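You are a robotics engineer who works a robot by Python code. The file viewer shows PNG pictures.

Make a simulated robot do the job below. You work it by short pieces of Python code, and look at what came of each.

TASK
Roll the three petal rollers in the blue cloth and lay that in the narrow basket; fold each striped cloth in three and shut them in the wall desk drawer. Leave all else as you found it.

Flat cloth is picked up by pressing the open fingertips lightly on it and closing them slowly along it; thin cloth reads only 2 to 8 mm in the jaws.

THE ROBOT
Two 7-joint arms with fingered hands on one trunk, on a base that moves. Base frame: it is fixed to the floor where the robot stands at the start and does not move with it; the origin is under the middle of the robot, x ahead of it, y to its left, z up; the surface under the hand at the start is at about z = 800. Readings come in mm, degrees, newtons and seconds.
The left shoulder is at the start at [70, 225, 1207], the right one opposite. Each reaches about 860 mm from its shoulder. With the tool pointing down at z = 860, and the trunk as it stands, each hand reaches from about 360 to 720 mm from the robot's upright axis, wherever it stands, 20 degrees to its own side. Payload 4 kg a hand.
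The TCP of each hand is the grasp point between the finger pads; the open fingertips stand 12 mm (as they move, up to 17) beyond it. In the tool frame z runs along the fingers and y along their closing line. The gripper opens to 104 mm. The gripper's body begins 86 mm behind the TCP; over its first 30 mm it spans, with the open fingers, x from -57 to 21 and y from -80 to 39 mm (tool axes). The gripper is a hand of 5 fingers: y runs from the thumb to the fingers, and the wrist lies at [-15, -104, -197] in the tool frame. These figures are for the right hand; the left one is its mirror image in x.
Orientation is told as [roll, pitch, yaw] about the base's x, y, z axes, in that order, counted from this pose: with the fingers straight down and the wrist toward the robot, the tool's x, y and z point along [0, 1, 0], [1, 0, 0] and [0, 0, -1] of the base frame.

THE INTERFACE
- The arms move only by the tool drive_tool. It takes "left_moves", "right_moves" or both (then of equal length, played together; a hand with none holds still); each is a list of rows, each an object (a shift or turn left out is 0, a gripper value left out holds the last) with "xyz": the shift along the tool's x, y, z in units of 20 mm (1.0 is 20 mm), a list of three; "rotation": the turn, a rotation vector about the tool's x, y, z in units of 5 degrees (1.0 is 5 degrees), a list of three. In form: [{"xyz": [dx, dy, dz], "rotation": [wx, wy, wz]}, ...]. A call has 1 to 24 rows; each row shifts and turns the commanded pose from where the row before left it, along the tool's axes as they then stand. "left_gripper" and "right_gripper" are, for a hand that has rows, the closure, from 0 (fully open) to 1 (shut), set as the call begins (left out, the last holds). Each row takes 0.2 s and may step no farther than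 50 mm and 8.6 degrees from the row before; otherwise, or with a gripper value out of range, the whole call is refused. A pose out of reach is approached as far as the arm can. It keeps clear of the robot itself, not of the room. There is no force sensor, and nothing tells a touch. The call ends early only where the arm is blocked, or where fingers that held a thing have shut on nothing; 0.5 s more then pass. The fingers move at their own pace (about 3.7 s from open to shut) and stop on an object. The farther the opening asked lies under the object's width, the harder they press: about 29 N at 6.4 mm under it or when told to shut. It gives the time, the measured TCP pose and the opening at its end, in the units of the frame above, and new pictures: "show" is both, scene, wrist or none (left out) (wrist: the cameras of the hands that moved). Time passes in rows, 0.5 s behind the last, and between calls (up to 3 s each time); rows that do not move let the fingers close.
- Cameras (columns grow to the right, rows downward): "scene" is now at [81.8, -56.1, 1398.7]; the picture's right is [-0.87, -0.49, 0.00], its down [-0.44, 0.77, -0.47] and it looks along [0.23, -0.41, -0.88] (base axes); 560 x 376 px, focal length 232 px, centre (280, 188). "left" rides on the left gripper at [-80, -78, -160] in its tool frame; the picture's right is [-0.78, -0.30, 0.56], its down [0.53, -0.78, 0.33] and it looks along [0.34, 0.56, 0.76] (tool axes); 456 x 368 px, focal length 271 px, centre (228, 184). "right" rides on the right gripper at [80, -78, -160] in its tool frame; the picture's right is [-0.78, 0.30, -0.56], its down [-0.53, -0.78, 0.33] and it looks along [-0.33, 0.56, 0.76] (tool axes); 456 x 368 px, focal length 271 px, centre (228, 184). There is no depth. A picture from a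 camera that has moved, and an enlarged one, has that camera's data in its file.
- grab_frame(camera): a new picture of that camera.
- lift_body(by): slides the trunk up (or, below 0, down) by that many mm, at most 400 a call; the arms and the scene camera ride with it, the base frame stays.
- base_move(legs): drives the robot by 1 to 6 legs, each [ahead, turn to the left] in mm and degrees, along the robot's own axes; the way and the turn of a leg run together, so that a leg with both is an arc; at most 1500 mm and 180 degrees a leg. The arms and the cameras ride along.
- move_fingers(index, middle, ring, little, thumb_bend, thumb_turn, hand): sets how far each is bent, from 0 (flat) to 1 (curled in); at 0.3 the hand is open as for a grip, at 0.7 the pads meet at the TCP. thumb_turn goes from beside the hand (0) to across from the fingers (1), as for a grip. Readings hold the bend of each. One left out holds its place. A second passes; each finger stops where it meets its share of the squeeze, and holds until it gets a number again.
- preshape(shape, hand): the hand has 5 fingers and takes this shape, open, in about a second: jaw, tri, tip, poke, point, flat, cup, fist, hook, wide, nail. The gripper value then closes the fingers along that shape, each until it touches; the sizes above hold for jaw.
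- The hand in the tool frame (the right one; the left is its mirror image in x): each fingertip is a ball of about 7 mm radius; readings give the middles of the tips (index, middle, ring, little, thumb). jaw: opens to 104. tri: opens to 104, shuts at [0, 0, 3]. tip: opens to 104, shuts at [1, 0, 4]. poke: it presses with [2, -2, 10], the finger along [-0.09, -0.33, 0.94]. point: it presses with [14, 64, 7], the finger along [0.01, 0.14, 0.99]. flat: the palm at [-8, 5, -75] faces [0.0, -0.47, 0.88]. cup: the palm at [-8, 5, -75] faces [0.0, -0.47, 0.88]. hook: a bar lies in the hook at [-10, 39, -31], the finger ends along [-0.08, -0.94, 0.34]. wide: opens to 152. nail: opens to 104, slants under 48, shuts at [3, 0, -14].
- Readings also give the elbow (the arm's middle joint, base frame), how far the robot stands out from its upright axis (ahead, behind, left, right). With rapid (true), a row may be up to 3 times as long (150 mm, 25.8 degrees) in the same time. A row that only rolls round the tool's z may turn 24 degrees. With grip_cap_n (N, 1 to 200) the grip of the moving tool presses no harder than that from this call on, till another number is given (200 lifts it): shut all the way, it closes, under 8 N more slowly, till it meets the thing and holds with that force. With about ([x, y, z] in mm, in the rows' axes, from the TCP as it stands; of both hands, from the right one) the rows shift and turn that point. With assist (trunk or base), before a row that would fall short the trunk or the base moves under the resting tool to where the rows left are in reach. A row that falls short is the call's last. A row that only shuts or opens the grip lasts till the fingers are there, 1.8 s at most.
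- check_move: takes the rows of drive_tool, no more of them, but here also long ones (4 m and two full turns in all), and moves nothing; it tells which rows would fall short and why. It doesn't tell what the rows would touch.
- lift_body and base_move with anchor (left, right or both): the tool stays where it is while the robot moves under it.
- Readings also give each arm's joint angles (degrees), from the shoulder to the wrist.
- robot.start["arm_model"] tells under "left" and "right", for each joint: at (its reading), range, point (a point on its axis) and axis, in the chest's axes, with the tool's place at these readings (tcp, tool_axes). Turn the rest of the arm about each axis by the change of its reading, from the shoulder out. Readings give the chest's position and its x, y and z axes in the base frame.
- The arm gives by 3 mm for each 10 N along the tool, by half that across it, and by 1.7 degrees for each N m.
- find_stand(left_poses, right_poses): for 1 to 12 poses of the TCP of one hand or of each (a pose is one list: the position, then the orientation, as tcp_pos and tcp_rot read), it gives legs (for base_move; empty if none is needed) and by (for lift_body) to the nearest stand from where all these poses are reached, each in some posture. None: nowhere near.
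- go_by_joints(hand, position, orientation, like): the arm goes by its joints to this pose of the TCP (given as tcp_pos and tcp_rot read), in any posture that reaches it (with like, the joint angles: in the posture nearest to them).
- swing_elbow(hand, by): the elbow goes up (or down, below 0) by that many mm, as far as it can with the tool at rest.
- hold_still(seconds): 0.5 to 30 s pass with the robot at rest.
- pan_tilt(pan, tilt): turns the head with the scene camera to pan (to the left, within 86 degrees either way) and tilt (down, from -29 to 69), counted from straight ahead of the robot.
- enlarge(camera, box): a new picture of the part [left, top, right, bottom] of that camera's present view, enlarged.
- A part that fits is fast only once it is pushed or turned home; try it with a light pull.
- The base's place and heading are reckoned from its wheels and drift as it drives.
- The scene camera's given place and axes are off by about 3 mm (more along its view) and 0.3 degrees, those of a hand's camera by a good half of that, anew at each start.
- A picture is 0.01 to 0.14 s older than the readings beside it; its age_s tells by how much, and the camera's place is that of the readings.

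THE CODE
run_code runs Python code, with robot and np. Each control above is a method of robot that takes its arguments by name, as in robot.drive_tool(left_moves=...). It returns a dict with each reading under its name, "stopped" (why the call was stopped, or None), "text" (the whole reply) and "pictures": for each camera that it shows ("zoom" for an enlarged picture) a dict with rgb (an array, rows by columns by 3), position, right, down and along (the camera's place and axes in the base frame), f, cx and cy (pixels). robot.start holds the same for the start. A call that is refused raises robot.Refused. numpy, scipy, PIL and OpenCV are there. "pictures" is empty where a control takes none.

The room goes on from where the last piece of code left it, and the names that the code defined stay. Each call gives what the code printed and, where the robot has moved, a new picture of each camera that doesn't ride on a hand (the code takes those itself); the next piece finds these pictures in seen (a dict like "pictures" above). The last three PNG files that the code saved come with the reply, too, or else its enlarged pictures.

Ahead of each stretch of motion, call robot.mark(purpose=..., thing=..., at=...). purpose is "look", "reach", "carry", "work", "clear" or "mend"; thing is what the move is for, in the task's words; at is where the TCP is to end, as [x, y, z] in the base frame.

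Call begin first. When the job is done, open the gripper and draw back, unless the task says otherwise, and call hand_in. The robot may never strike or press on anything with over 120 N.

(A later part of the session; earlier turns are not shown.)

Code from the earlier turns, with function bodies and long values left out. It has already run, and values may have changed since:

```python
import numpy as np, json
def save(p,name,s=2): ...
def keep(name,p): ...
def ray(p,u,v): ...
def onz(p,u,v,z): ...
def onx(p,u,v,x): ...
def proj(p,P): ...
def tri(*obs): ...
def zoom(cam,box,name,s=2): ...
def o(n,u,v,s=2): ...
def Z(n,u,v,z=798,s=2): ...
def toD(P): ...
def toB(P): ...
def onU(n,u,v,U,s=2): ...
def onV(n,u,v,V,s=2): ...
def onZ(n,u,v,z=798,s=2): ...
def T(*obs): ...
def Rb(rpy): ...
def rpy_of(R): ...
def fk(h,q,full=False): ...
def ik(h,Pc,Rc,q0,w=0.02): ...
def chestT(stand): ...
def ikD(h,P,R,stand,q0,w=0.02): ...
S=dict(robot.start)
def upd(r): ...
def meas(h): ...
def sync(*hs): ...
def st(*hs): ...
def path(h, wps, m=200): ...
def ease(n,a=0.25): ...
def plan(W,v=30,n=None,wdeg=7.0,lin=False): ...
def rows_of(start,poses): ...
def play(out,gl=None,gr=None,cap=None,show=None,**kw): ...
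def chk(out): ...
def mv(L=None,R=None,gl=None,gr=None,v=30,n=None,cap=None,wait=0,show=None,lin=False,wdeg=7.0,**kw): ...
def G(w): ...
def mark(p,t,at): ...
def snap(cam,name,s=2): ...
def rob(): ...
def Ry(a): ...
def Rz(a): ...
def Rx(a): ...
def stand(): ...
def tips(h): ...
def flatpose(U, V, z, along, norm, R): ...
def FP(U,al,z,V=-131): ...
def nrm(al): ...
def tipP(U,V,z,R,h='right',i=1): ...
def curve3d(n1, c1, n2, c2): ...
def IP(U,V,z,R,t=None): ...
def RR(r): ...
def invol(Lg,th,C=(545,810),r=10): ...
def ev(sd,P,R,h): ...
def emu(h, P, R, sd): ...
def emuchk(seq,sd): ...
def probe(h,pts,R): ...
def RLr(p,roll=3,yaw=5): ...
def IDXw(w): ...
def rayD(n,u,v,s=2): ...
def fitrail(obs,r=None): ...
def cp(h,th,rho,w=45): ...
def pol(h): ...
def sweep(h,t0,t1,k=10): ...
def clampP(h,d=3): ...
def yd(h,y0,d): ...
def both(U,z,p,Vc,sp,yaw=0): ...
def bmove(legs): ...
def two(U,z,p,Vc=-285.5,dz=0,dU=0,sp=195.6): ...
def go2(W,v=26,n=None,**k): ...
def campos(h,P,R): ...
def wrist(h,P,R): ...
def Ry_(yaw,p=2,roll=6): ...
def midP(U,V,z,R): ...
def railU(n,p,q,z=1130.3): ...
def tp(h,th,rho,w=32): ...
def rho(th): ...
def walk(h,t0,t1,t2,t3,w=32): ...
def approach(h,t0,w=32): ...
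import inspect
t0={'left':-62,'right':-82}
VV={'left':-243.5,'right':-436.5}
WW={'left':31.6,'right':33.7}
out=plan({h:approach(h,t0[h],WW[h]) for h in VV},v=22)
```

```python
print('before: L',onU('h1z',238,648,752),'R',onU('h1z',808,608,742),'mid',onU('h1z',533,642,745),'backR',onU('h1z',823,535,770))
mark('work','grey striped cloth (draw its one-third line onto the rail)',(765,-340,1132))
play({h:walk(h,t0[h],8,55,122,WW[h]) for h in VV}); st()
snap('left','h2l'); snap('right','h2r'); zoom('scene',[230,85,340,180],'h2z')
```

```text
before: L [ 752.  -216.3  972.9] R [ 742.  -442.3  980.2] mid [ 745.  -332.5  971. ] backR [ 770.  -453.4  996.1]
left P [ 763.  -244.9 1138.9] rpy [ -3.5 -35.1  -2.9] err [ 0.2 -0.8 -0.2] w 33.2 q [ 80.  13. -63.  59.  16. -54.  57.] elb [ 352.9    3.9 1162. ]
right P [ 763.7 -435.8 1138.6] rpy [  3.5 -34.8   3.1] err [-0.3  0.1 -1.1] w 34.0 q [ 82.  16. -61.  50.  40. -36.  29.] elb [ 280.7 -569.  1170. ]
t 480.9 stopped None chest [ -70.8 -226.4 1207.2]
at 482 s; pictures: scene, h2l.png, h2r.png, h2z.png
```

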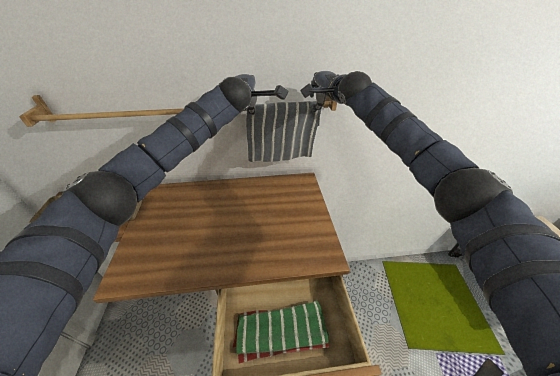

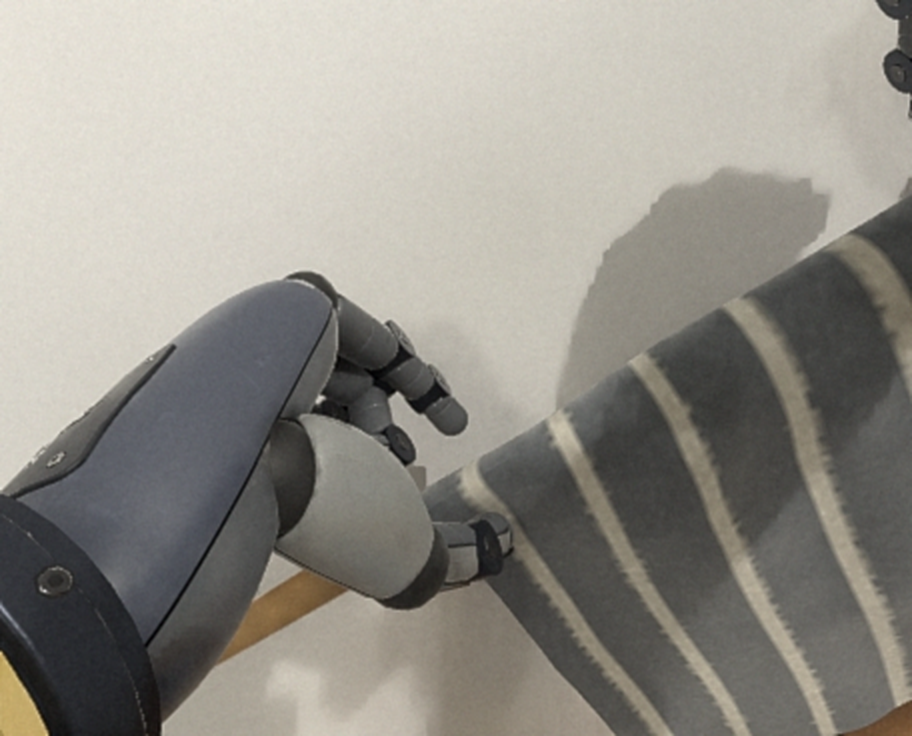

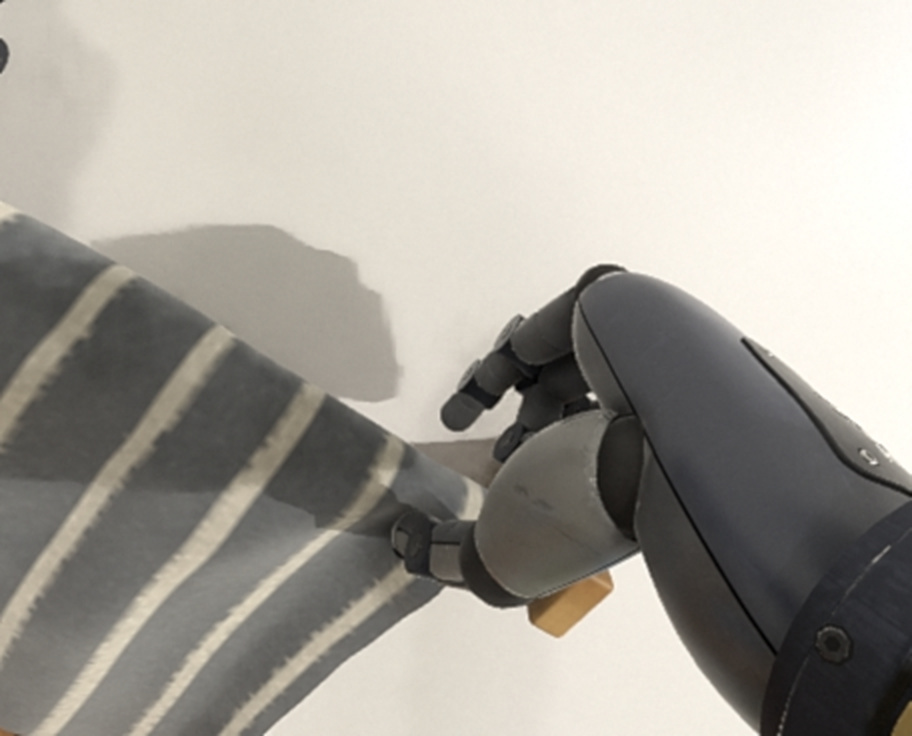

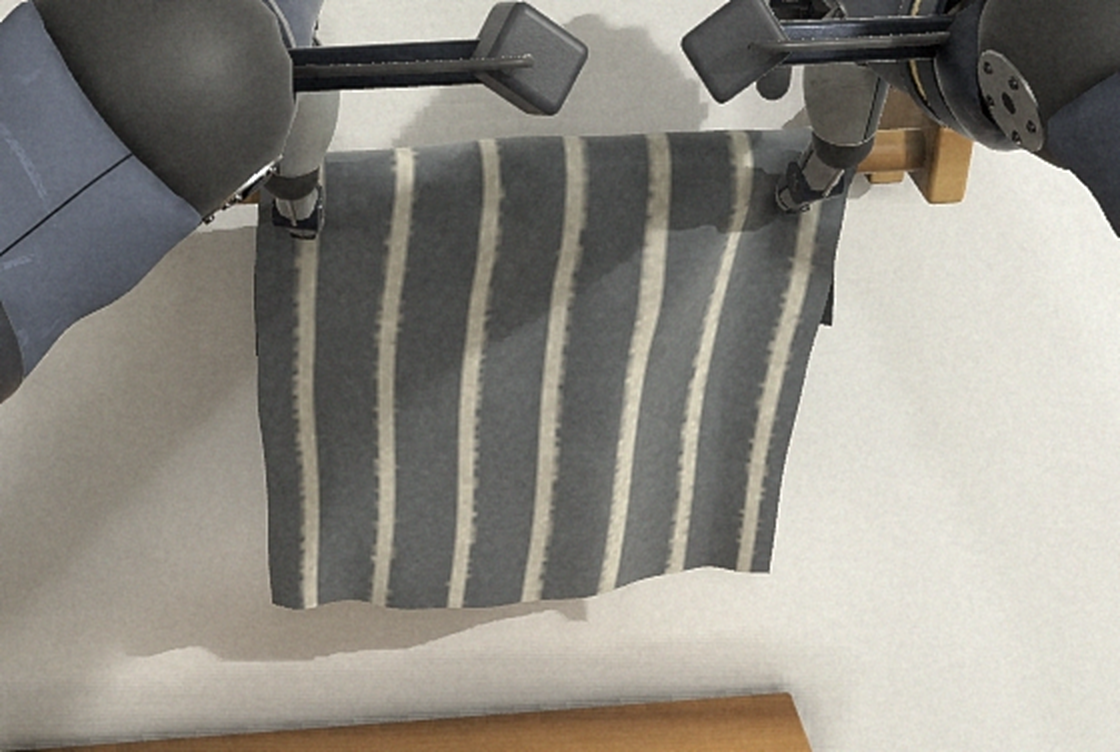

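```python
print('L',onU('h2z',273,603,752),'R',onU('h2z',769,572,742),'mid',onU('h2z',533,600,745))
print('backR',onU('h2z',832,325,770),'backL',onU('h2z',256,354,770))
zoom('scene',[240,100,280,135],'h2a'); zoom('scene',[295,95,335,130],'h2b')
```

```text
L [ 752.  -213.7  939.6] R [ 742.  -440.   944.5] mid [ 745.  -331.5  936.1]
backR [ 770.  -464.1 1051.5] backL [ 770.  -217.3 1053.7]
at 482 s; pictures: h2a.png, h2b.png
```

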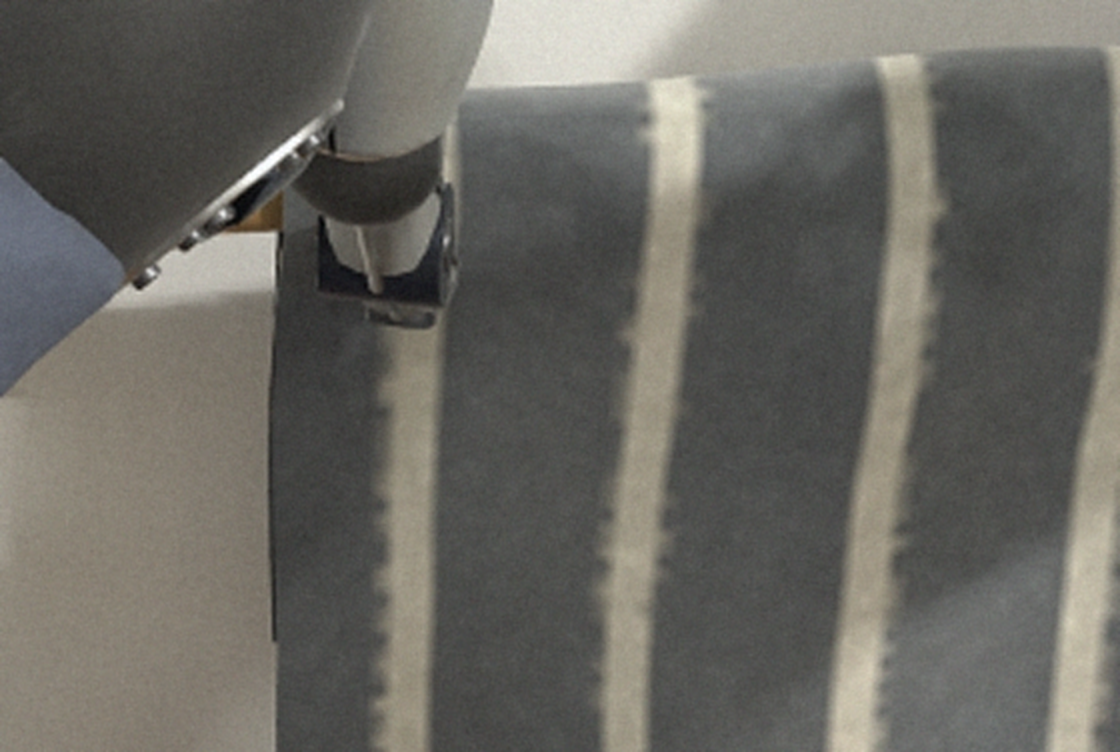

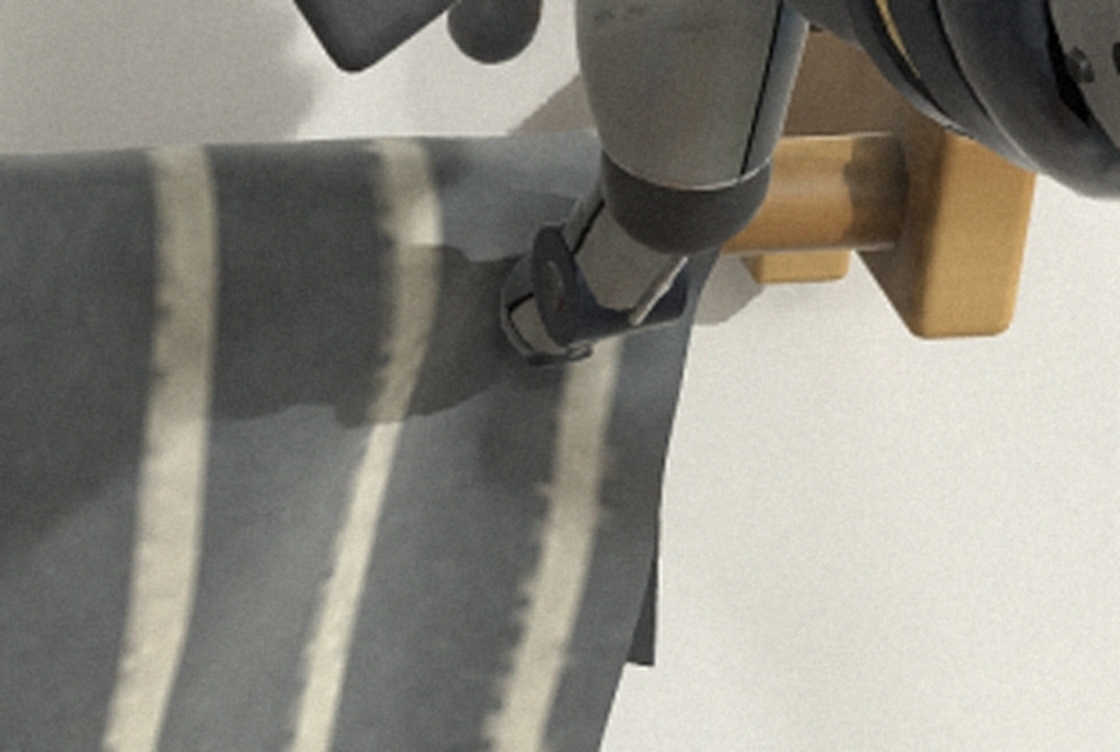

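```python
zoom('left',[396,308,456,368],'h2lz'); zoom('right',[0,308,60,368],'h2rz')
print('before s4',T(o('h1l',881,647),o('h1z',533,642)),'s3',T(o('h1l',806,695),o('h1z',448,653)),'s5',T(o('h1r',78,667),o('h1z',620,635)),'R',T(o('h1r',257,727),o('h1z',808,608)))
print('after s4',T(o('h2l',903,705),o('h2z',533,600)))
```

```text
before s4 (array([ 753.8, -332.3,  965.2]), [1.8, 1.6]) s3 (array([ 745.3, -297.2,  968.8]), [1.9, 1.8]) s5 (array([ 748.9, -369.3,  968.5]), [1.4, 1.4]) R (array([ 749.4, -445.2,  975.5]), [0.9, 0.9])
after s4 (array([ 766. , -332.2,  921.2]), [2.4, 2.1])
at 482 s; pictures: h2lz.png, h2rz.png
```

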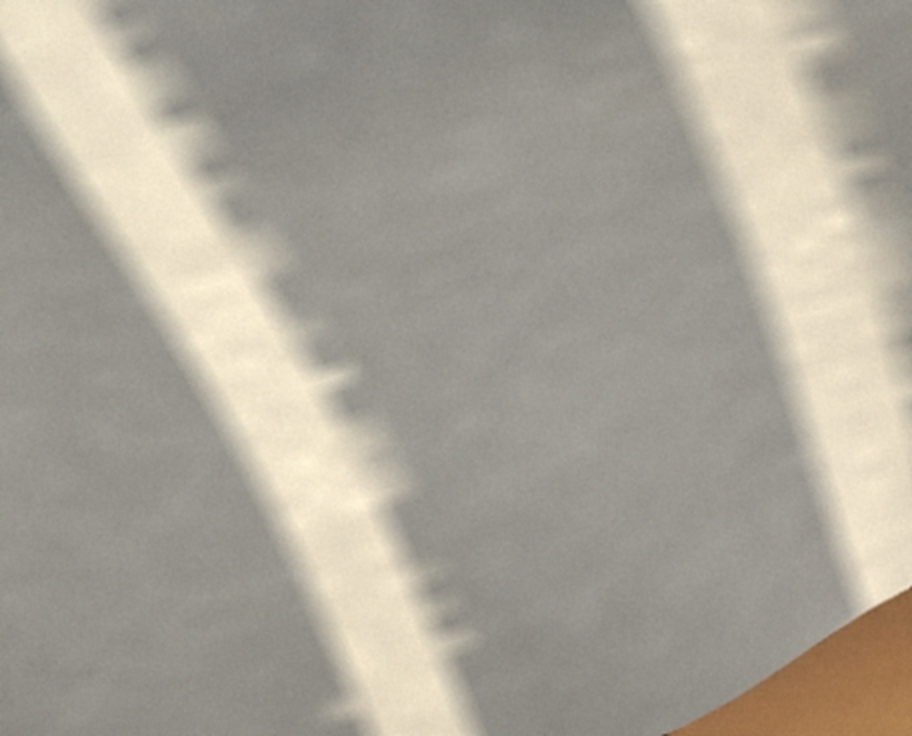

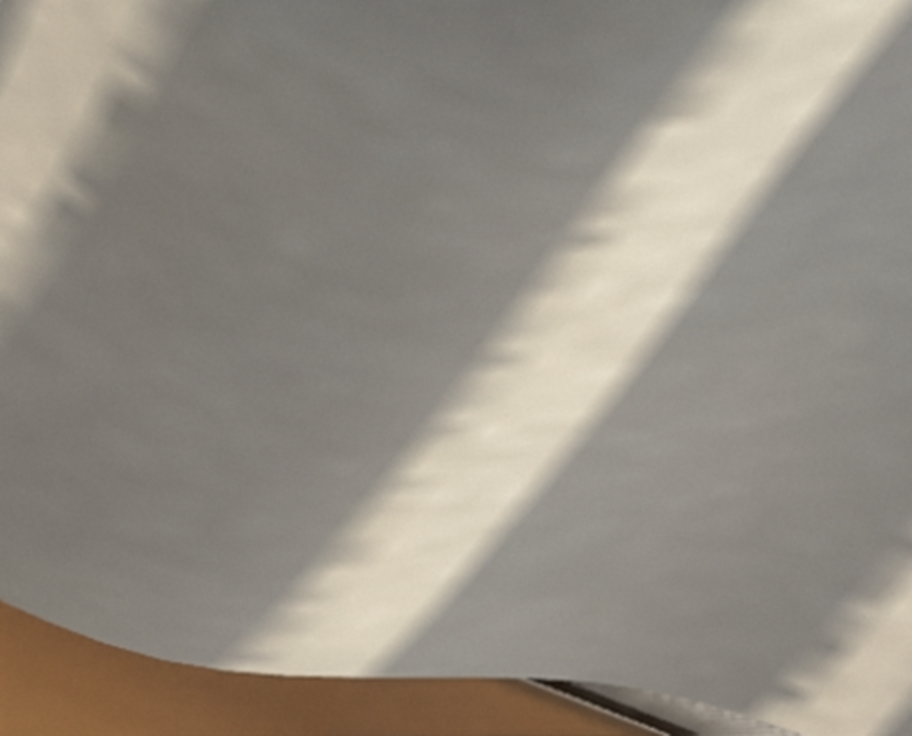

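```python
mark('reach','grey striped cloth (pinch at its one-third line)',(755,-340,1134))
mv(L=[yd('left',0,0.5)],R=[yd('right',0,0.5)],gl=1,gr=1,cap=12,n=4,wait=1); st()
print([pol(h) for h in VV]); print({h:(S[h+'_fingertips'][0],S[h+'_fingertips'][4]) for h in VV})
snap('left','h3l'); snap('right','h3r'); zoom('scene',[230,85,340,180],'h3z')
```

```text
left P [ 757.3 -243.5 1134.8] rpy [ -3.6 -35.3  -2.8] err [ 2.3 -0.4  1.2] w 13.5 q [ 79.  14. -63.  62.  15. -55.  58.] elb [ 351.9   11.1 1157. ]
right P [ 757.7 -436.9 1134.6] rpy [  3.6 -35.2   3.1] err [ 2.4 -0.   1. ] w 13.0 q [ 80.  17. -60.  54.  38. -37.  32.] elb [ 276.2 -578.7 1162. ]
t 483.6 stopped None chest [ -69.5 -226.4 1207.3]
[(np.float64(-58.3), np.float64(14.3), np.float64(-244.7)), (np.float64(-58.6), np.float64(13.8), np.float64(-434.8))]
{'left': ([-0.3, 11.7, 4.6], [-0.2, -17.9, 2.6]), 'right': ([1.2, 11.3, 4.5], [0.3, -18.9, 2.2])}
at 485 s; pictures: scene, h3l.png, h3r.png, h3z.png
```

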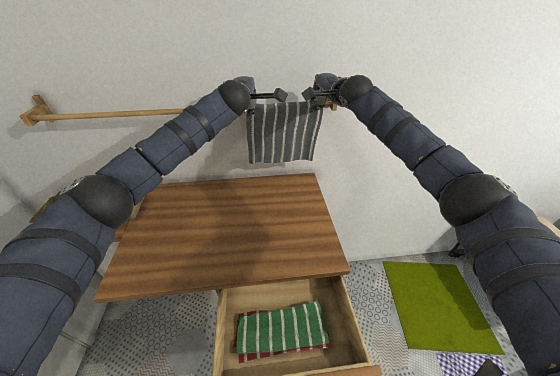

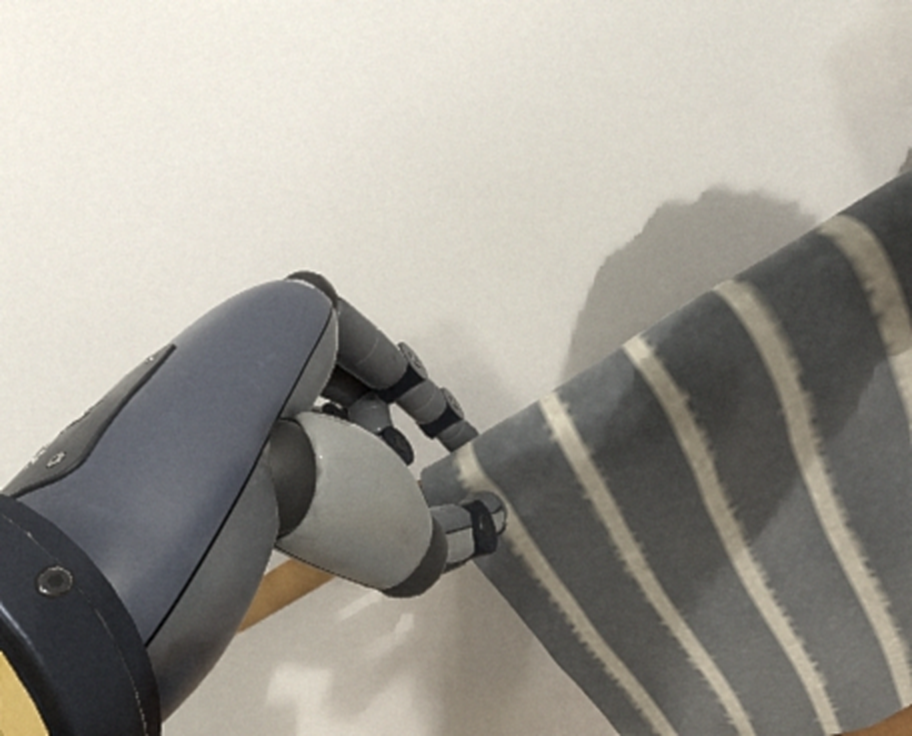

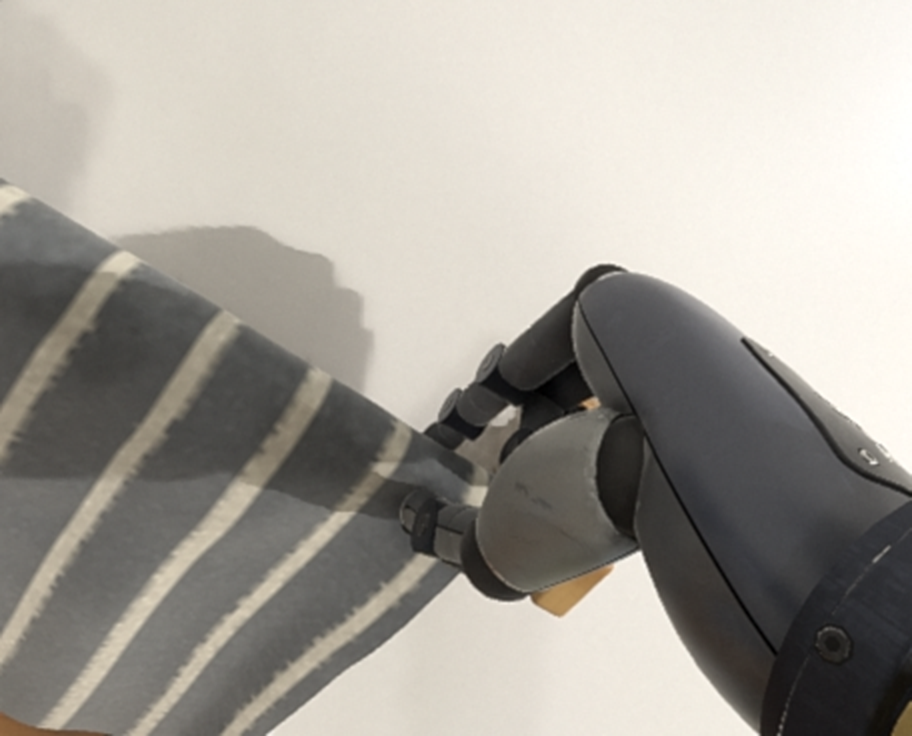

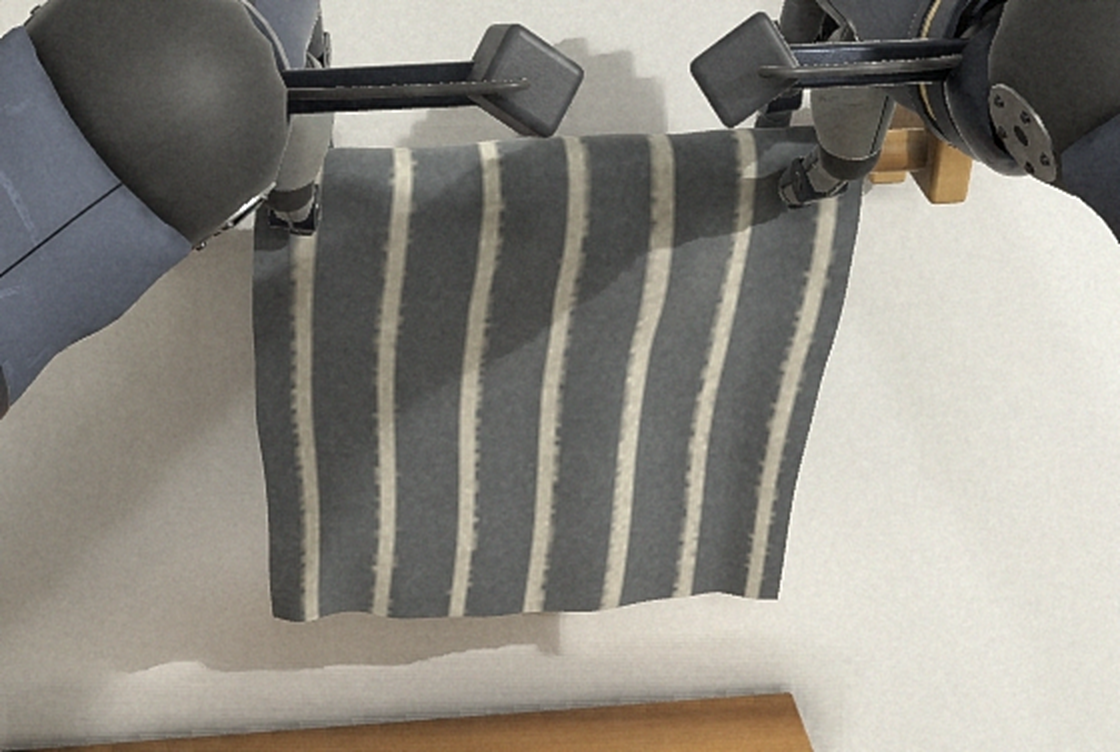

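```python
print('s4',T(o('h3l',903,710),o('h3z',534,611)),'s5',T(o('h3r',55,727),o('h3z',610,608)))
print('prev s5',T(o('h2rz',305,672),o('h2z',607,591)))
print('L',onU('h3z',274,617,755),'R',onU('h3z',778,599,750),'R prev',onU('h2z',769,572,755))
zoom('scene',[240,100,280,135],'h3a'); zoom('scene',[295,95,335,130],'h3b'); zoom('right',[160,210,280,330],'h3rz')
```

```text
s4 (array([ 756.5, -329.9,  921.9]), [3.5, 2.9]) s5 (array([ 761.1, -371.1,  916.2]), [2.0, 1.9])
prev s5 (array([ 759.8, -369.6,  927.1]), [9.4, 1.4])
L [ 755.  -212.5  929.7] R [ 750.  -447.1  923.3] R prev [ 755.  -443.7  935.3]
at 486 s; pictures: h3a.png, h3b.png, h3rz.png
```

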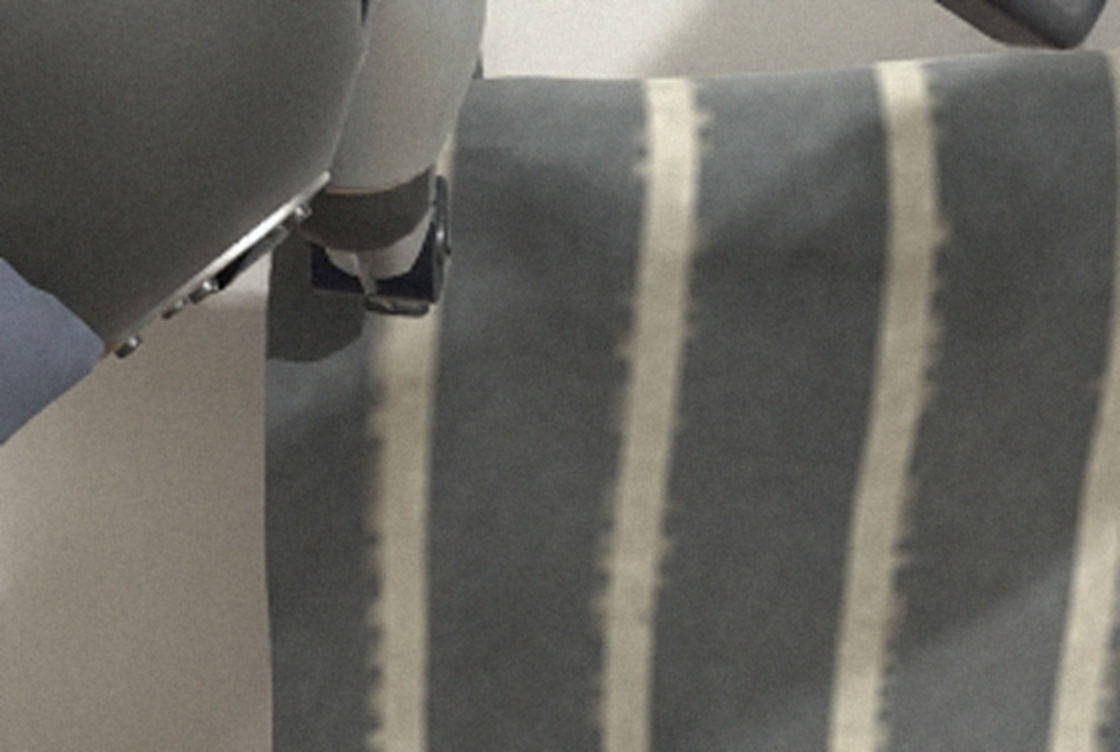

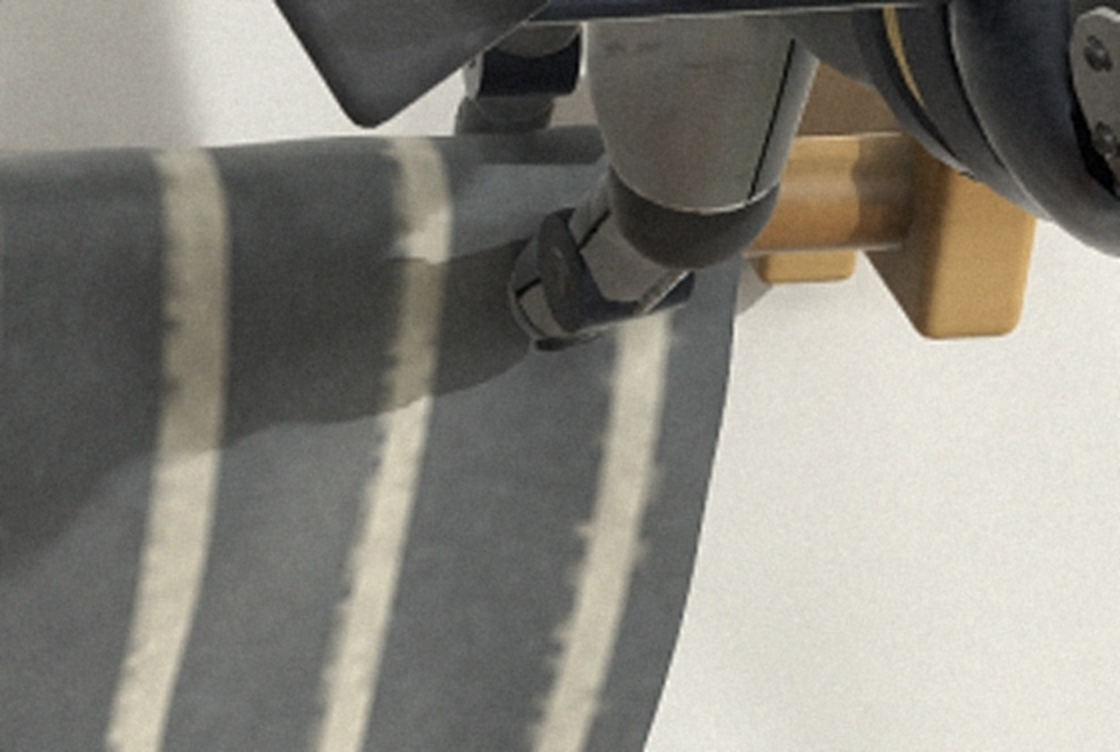

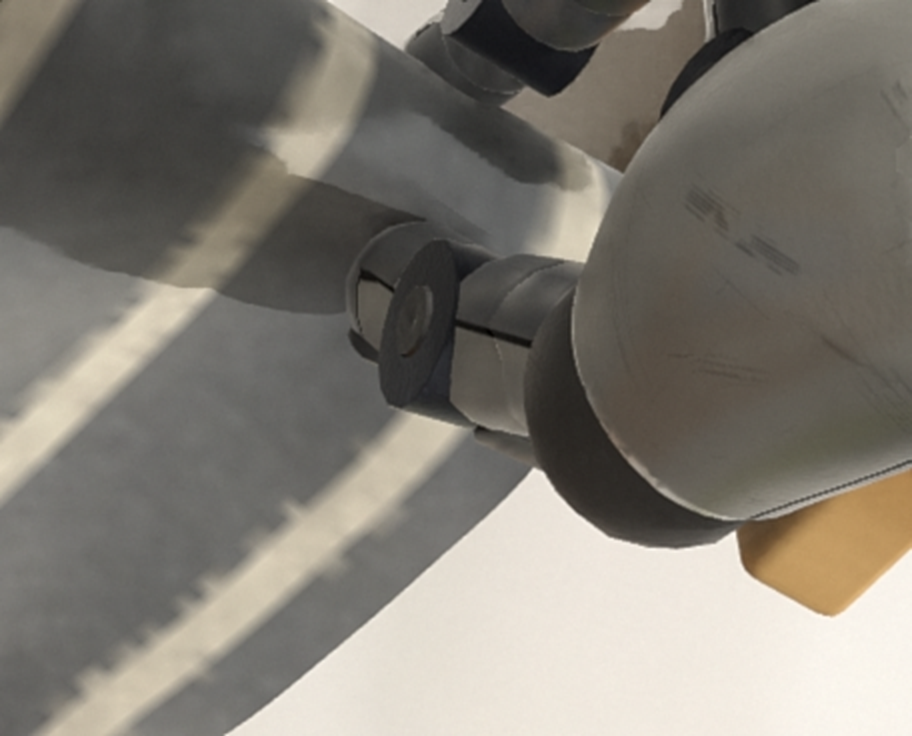

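```python
mark('carry','grey striped cloth',(744,-340,1151))
play({h:[yd(h,0,d) for d in (2.5,5,7.5,10,12.5,15,18,22)] for h in VV}); st()
print({h:(S[h+'_fingertips'][0],S[h+'_fingertips'][4]) for h in VV})
snap('left','h4l'); snap('right','h4r'); zoom('scene',[230,85,340,180],'h4z')
```

```text
left P [ 743.4 -241.6 1150.7] rpy [ -3.6 -35.2  -2.8] err [ 0.7 -0.5 -0.4] w 0.0 q [ 81.  16. -64.  67.  16. -58.  58.] elb [ 351.9   20.9 1164. ]
right P [ 743.7 -439.2 1151.3] rpy [  3.6 -35.2   3. ] err [ 0.7 -0.3  0.2] w 0.0 q [ 80.  20. -60.  59.  37. -40.  33.] elb [ 271.7 -590.6 1165. ]
t 488.5 stopped None chest [ -70.5 -226.2 1207.9]
{'left': ([-2.2, 1.4, 4.0], [2.1, -11.9, 2.5]), 'right': ([3.3, 1.4, 2.9], [1.3, -12.4, 2.8])}
at 489 s; pictures: scene, h4l.png, h4r.png, h4z.png
```

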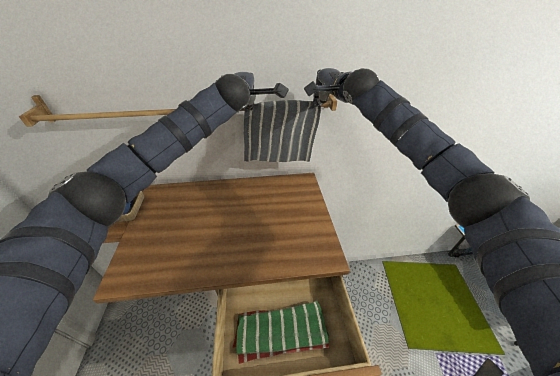

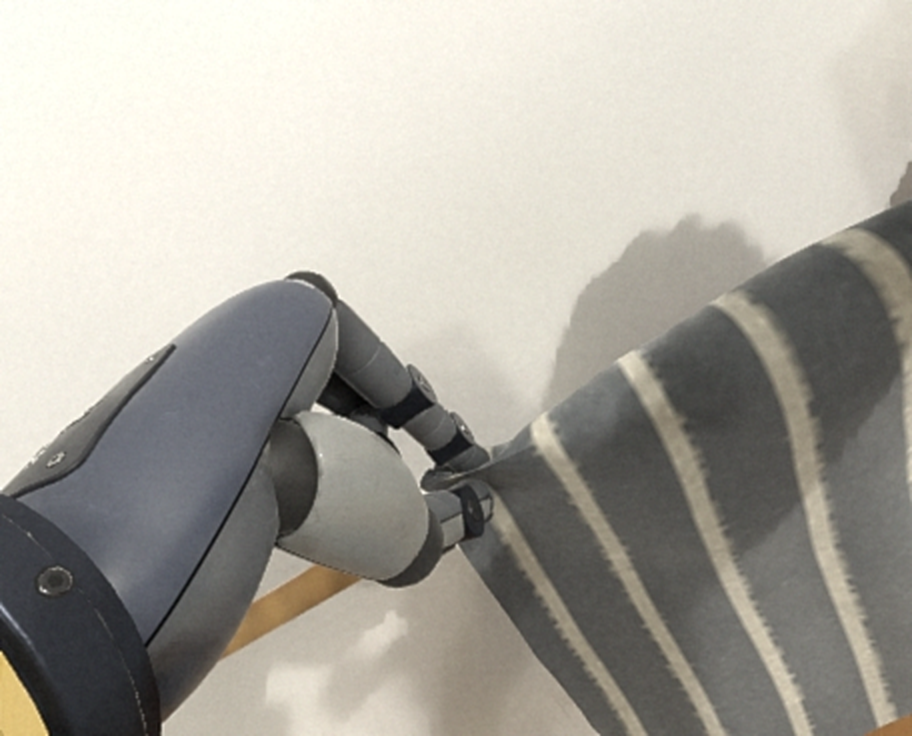

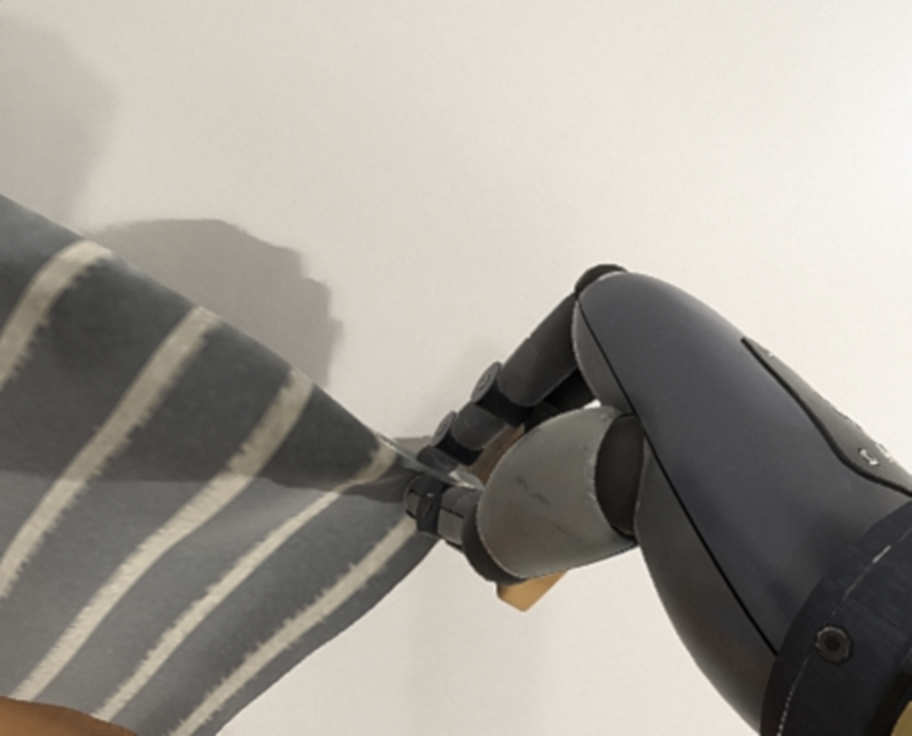

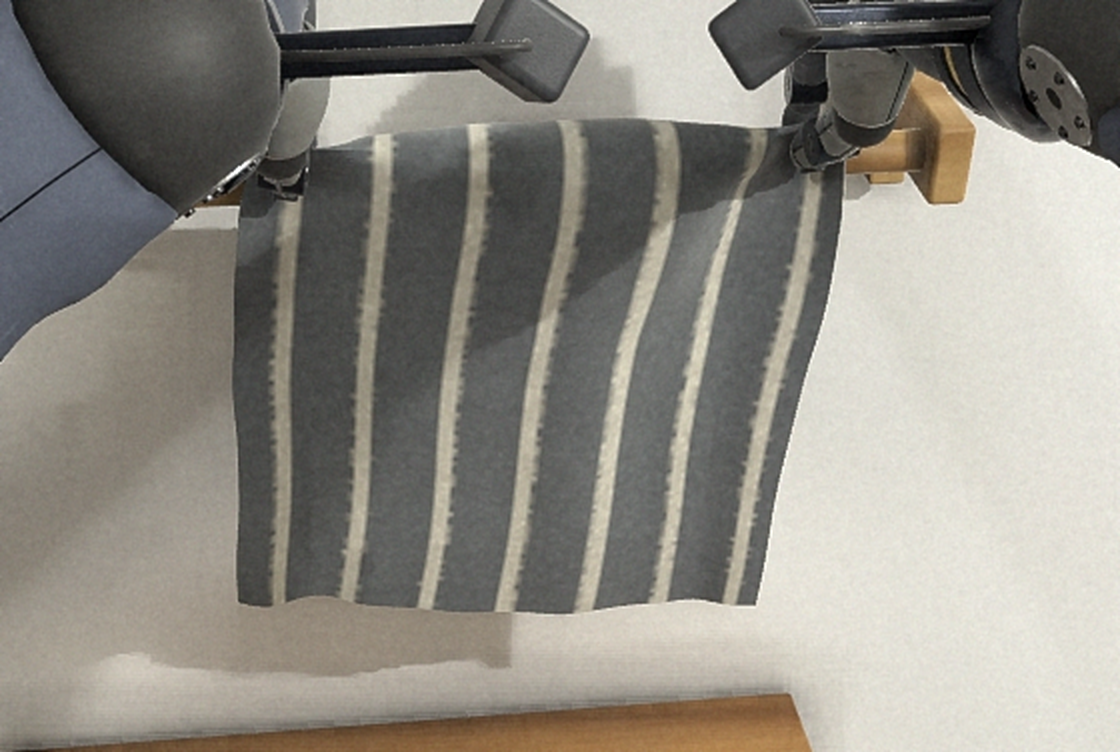

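```python
zoom('left',[190,200,290,280],'h4lz'); zoom('right',[170,200,270,280],'h4rz'); zoom('scene',[295,90,335,125],'h4b')
print('s4',T(o('h4l',885,724),o('h4z',505,612)),'s5',T(o('h4r',27,698),o('h4z',584,612)),'s6',T(o('h4r',102,717),o('h4z',658,601)))
print('L',onU('h4z',239,603,740),'R',onU('h4z',756,604,740))
```

```text
s4 (array([ 742.7, -317.1,  932.8]), [1.4, 1.3]) s5 (array([ 762. , -357.6,  915.6]), [0.4, 0.5]) s6 (array([ 765.6, -393.1,  916.3]), [0.9, 0.9])
L [ 740.  -199.4  949.8] R [ 740.  -434.7  929. ]
at 493 s; pictures: h4lz.png, h4rz.png, h4b.png
```

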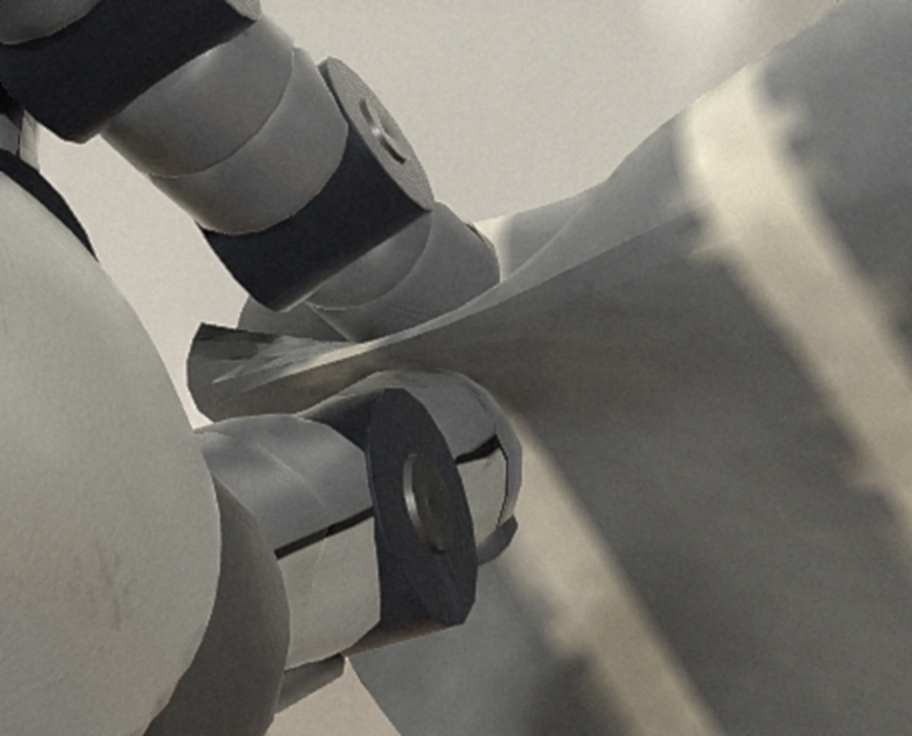

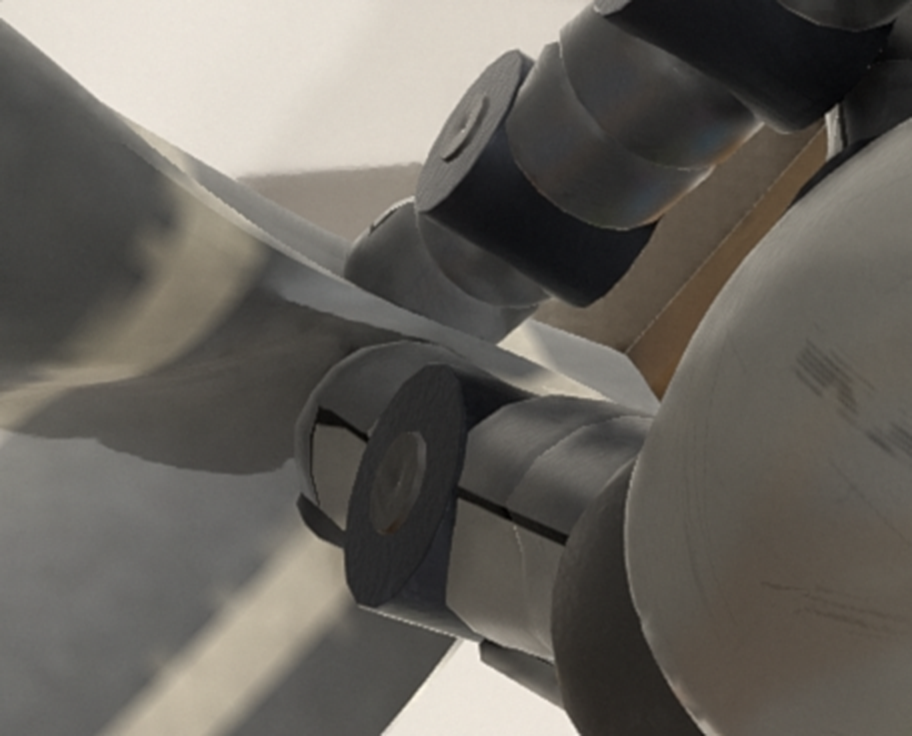

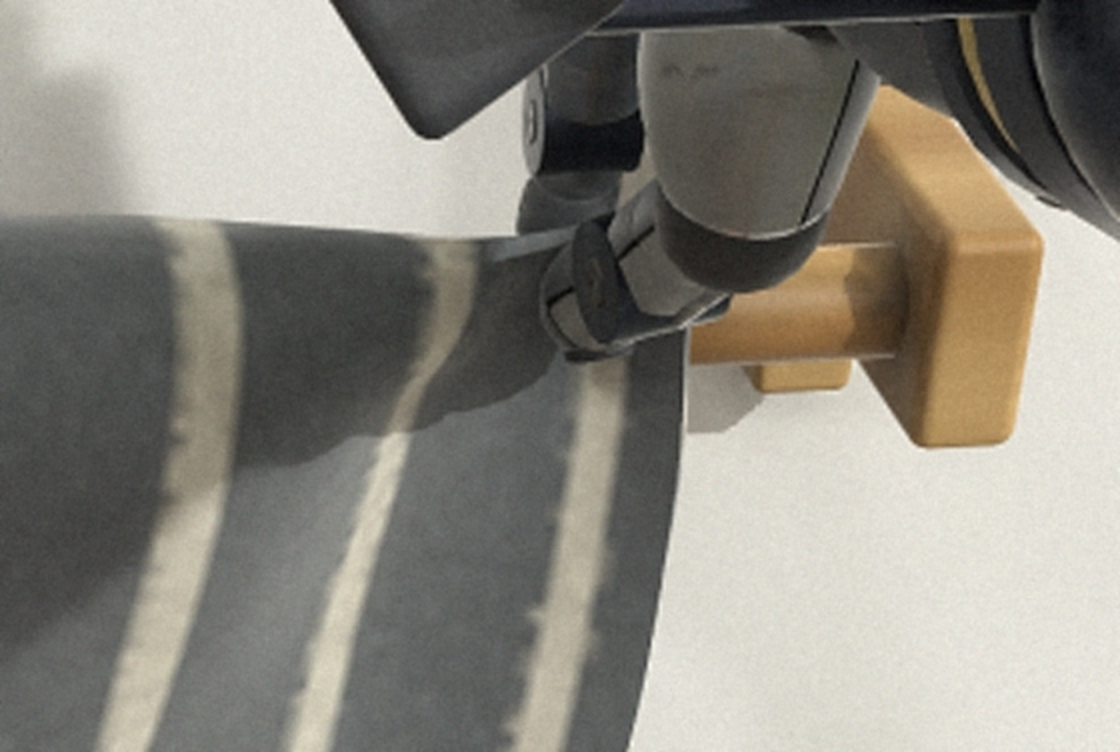

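```python
mark('mend','grey striped cloth (right pinch slipped 2 cm)',(755,-436.5,1134))
h='right'
play({h:[yd(h,-1,20),yd(h,-2.5,16.5),yd(h,-3.4,13.4),yd(h,-3.4,13.4)]}); print(pol(h))
seq=[yd(h,y,13.6) for y in (-6,-8.7,-11.3,-14,-14)]+[cp(h,t,rho(t),19.5) for t in np.linspace(22,-58,8)]
play({h:seq},gr=G(18)); st('right'); print(pol(h),S[h+'_fingertips'][0],S[h+'_fingertips'][4])
snap('right','h5r'); zoom('scene',[230,85,340,180],'h5z')
```

```text
(np.float64(41.4), np.float64(15.1), np.float64(-434.7))
right P [ 754.  -437.5 1130.5] rpy [  3.6 -35.2   3.1] err [ 0.9 -0.   0. ] w 17.8 q [ 79.  18. -60.  55.  36. -37.  32.] elb [ 273.9 -580.8 1157. ]
t 497.4 stopped None chest [ -70.4 -226.2 1207.9]
(np.float64(-61.7), np.float64(16.2), np.float64(-436.3)) [0.0, 18.9, 4.2] [-0.2, -17.2, 3.1]
at 498 s; pictures: scene, h5r.png, h5z.png
```

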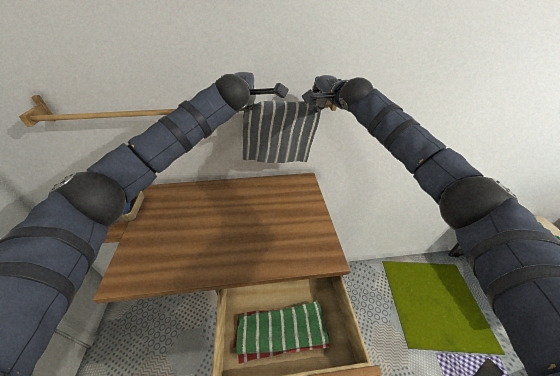

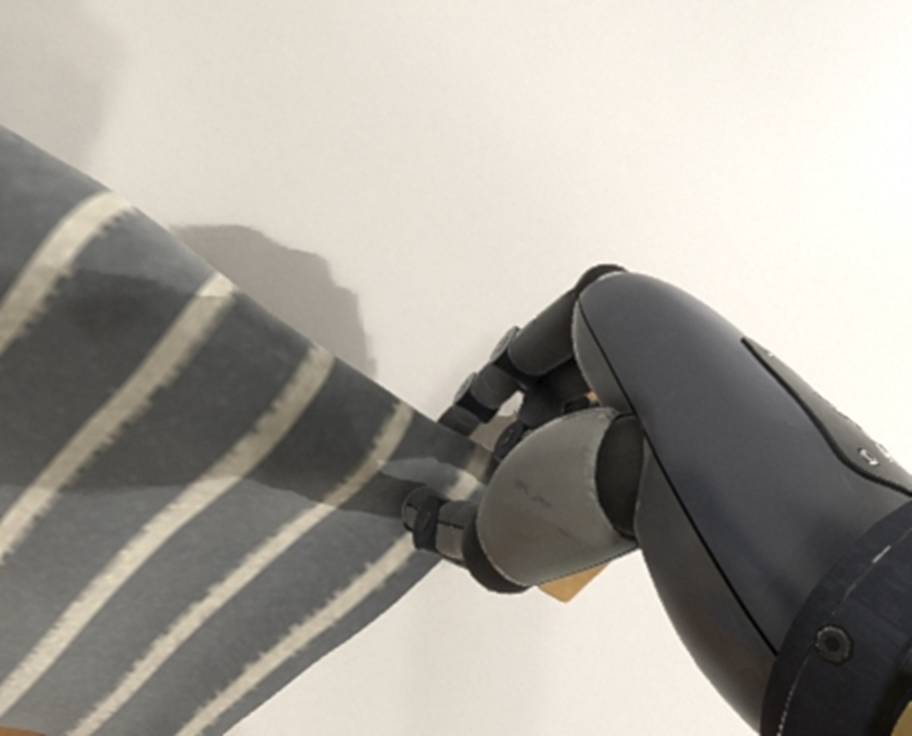

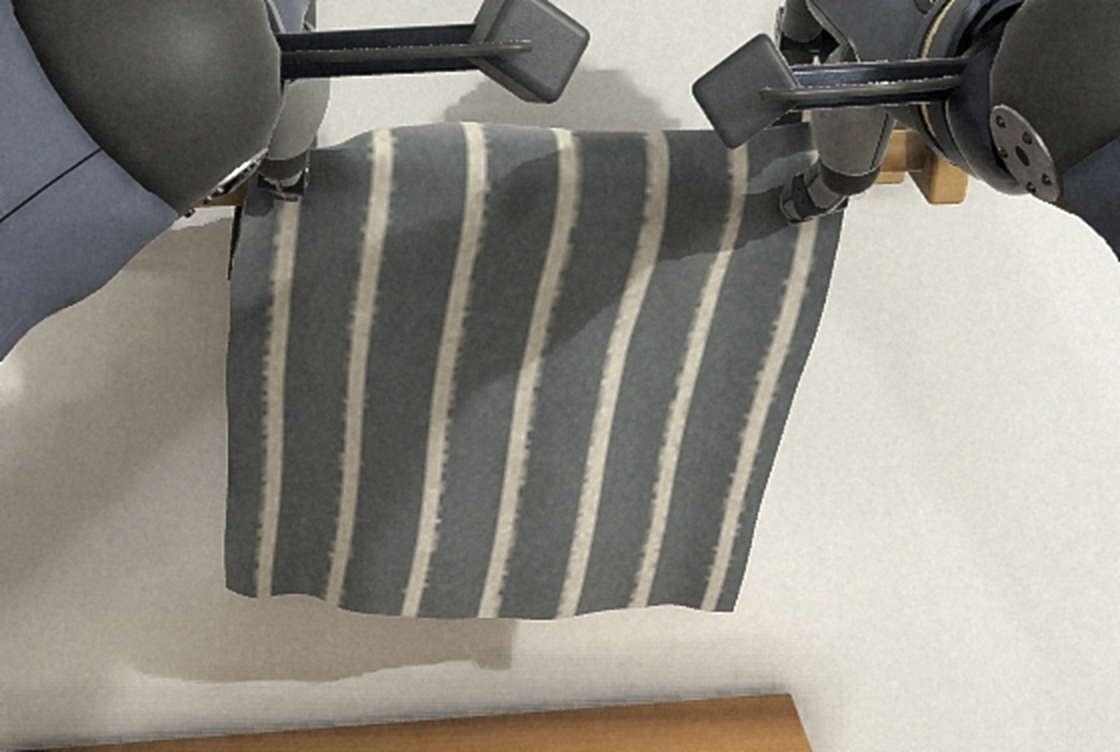

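```python
zoom('scene',[295,95,335,130],'h5b'); zoom('right',[160,180,280,300],'h5rz'); zoom('scene',[240,100,280,135],'h5a')
print('L',onU('h5z',226,588,740),'R',onU('h5z',734,611,745),'backL',onU('h5z',229,279,770))
```

```text
L [ 740.  -194.4  958.3] R [ 745.  -425.7  922.2] backL [ 770.  -209.5 1087.9]
at 500 s; pictures: h5b.png, h5rz.png, h5a.png
```

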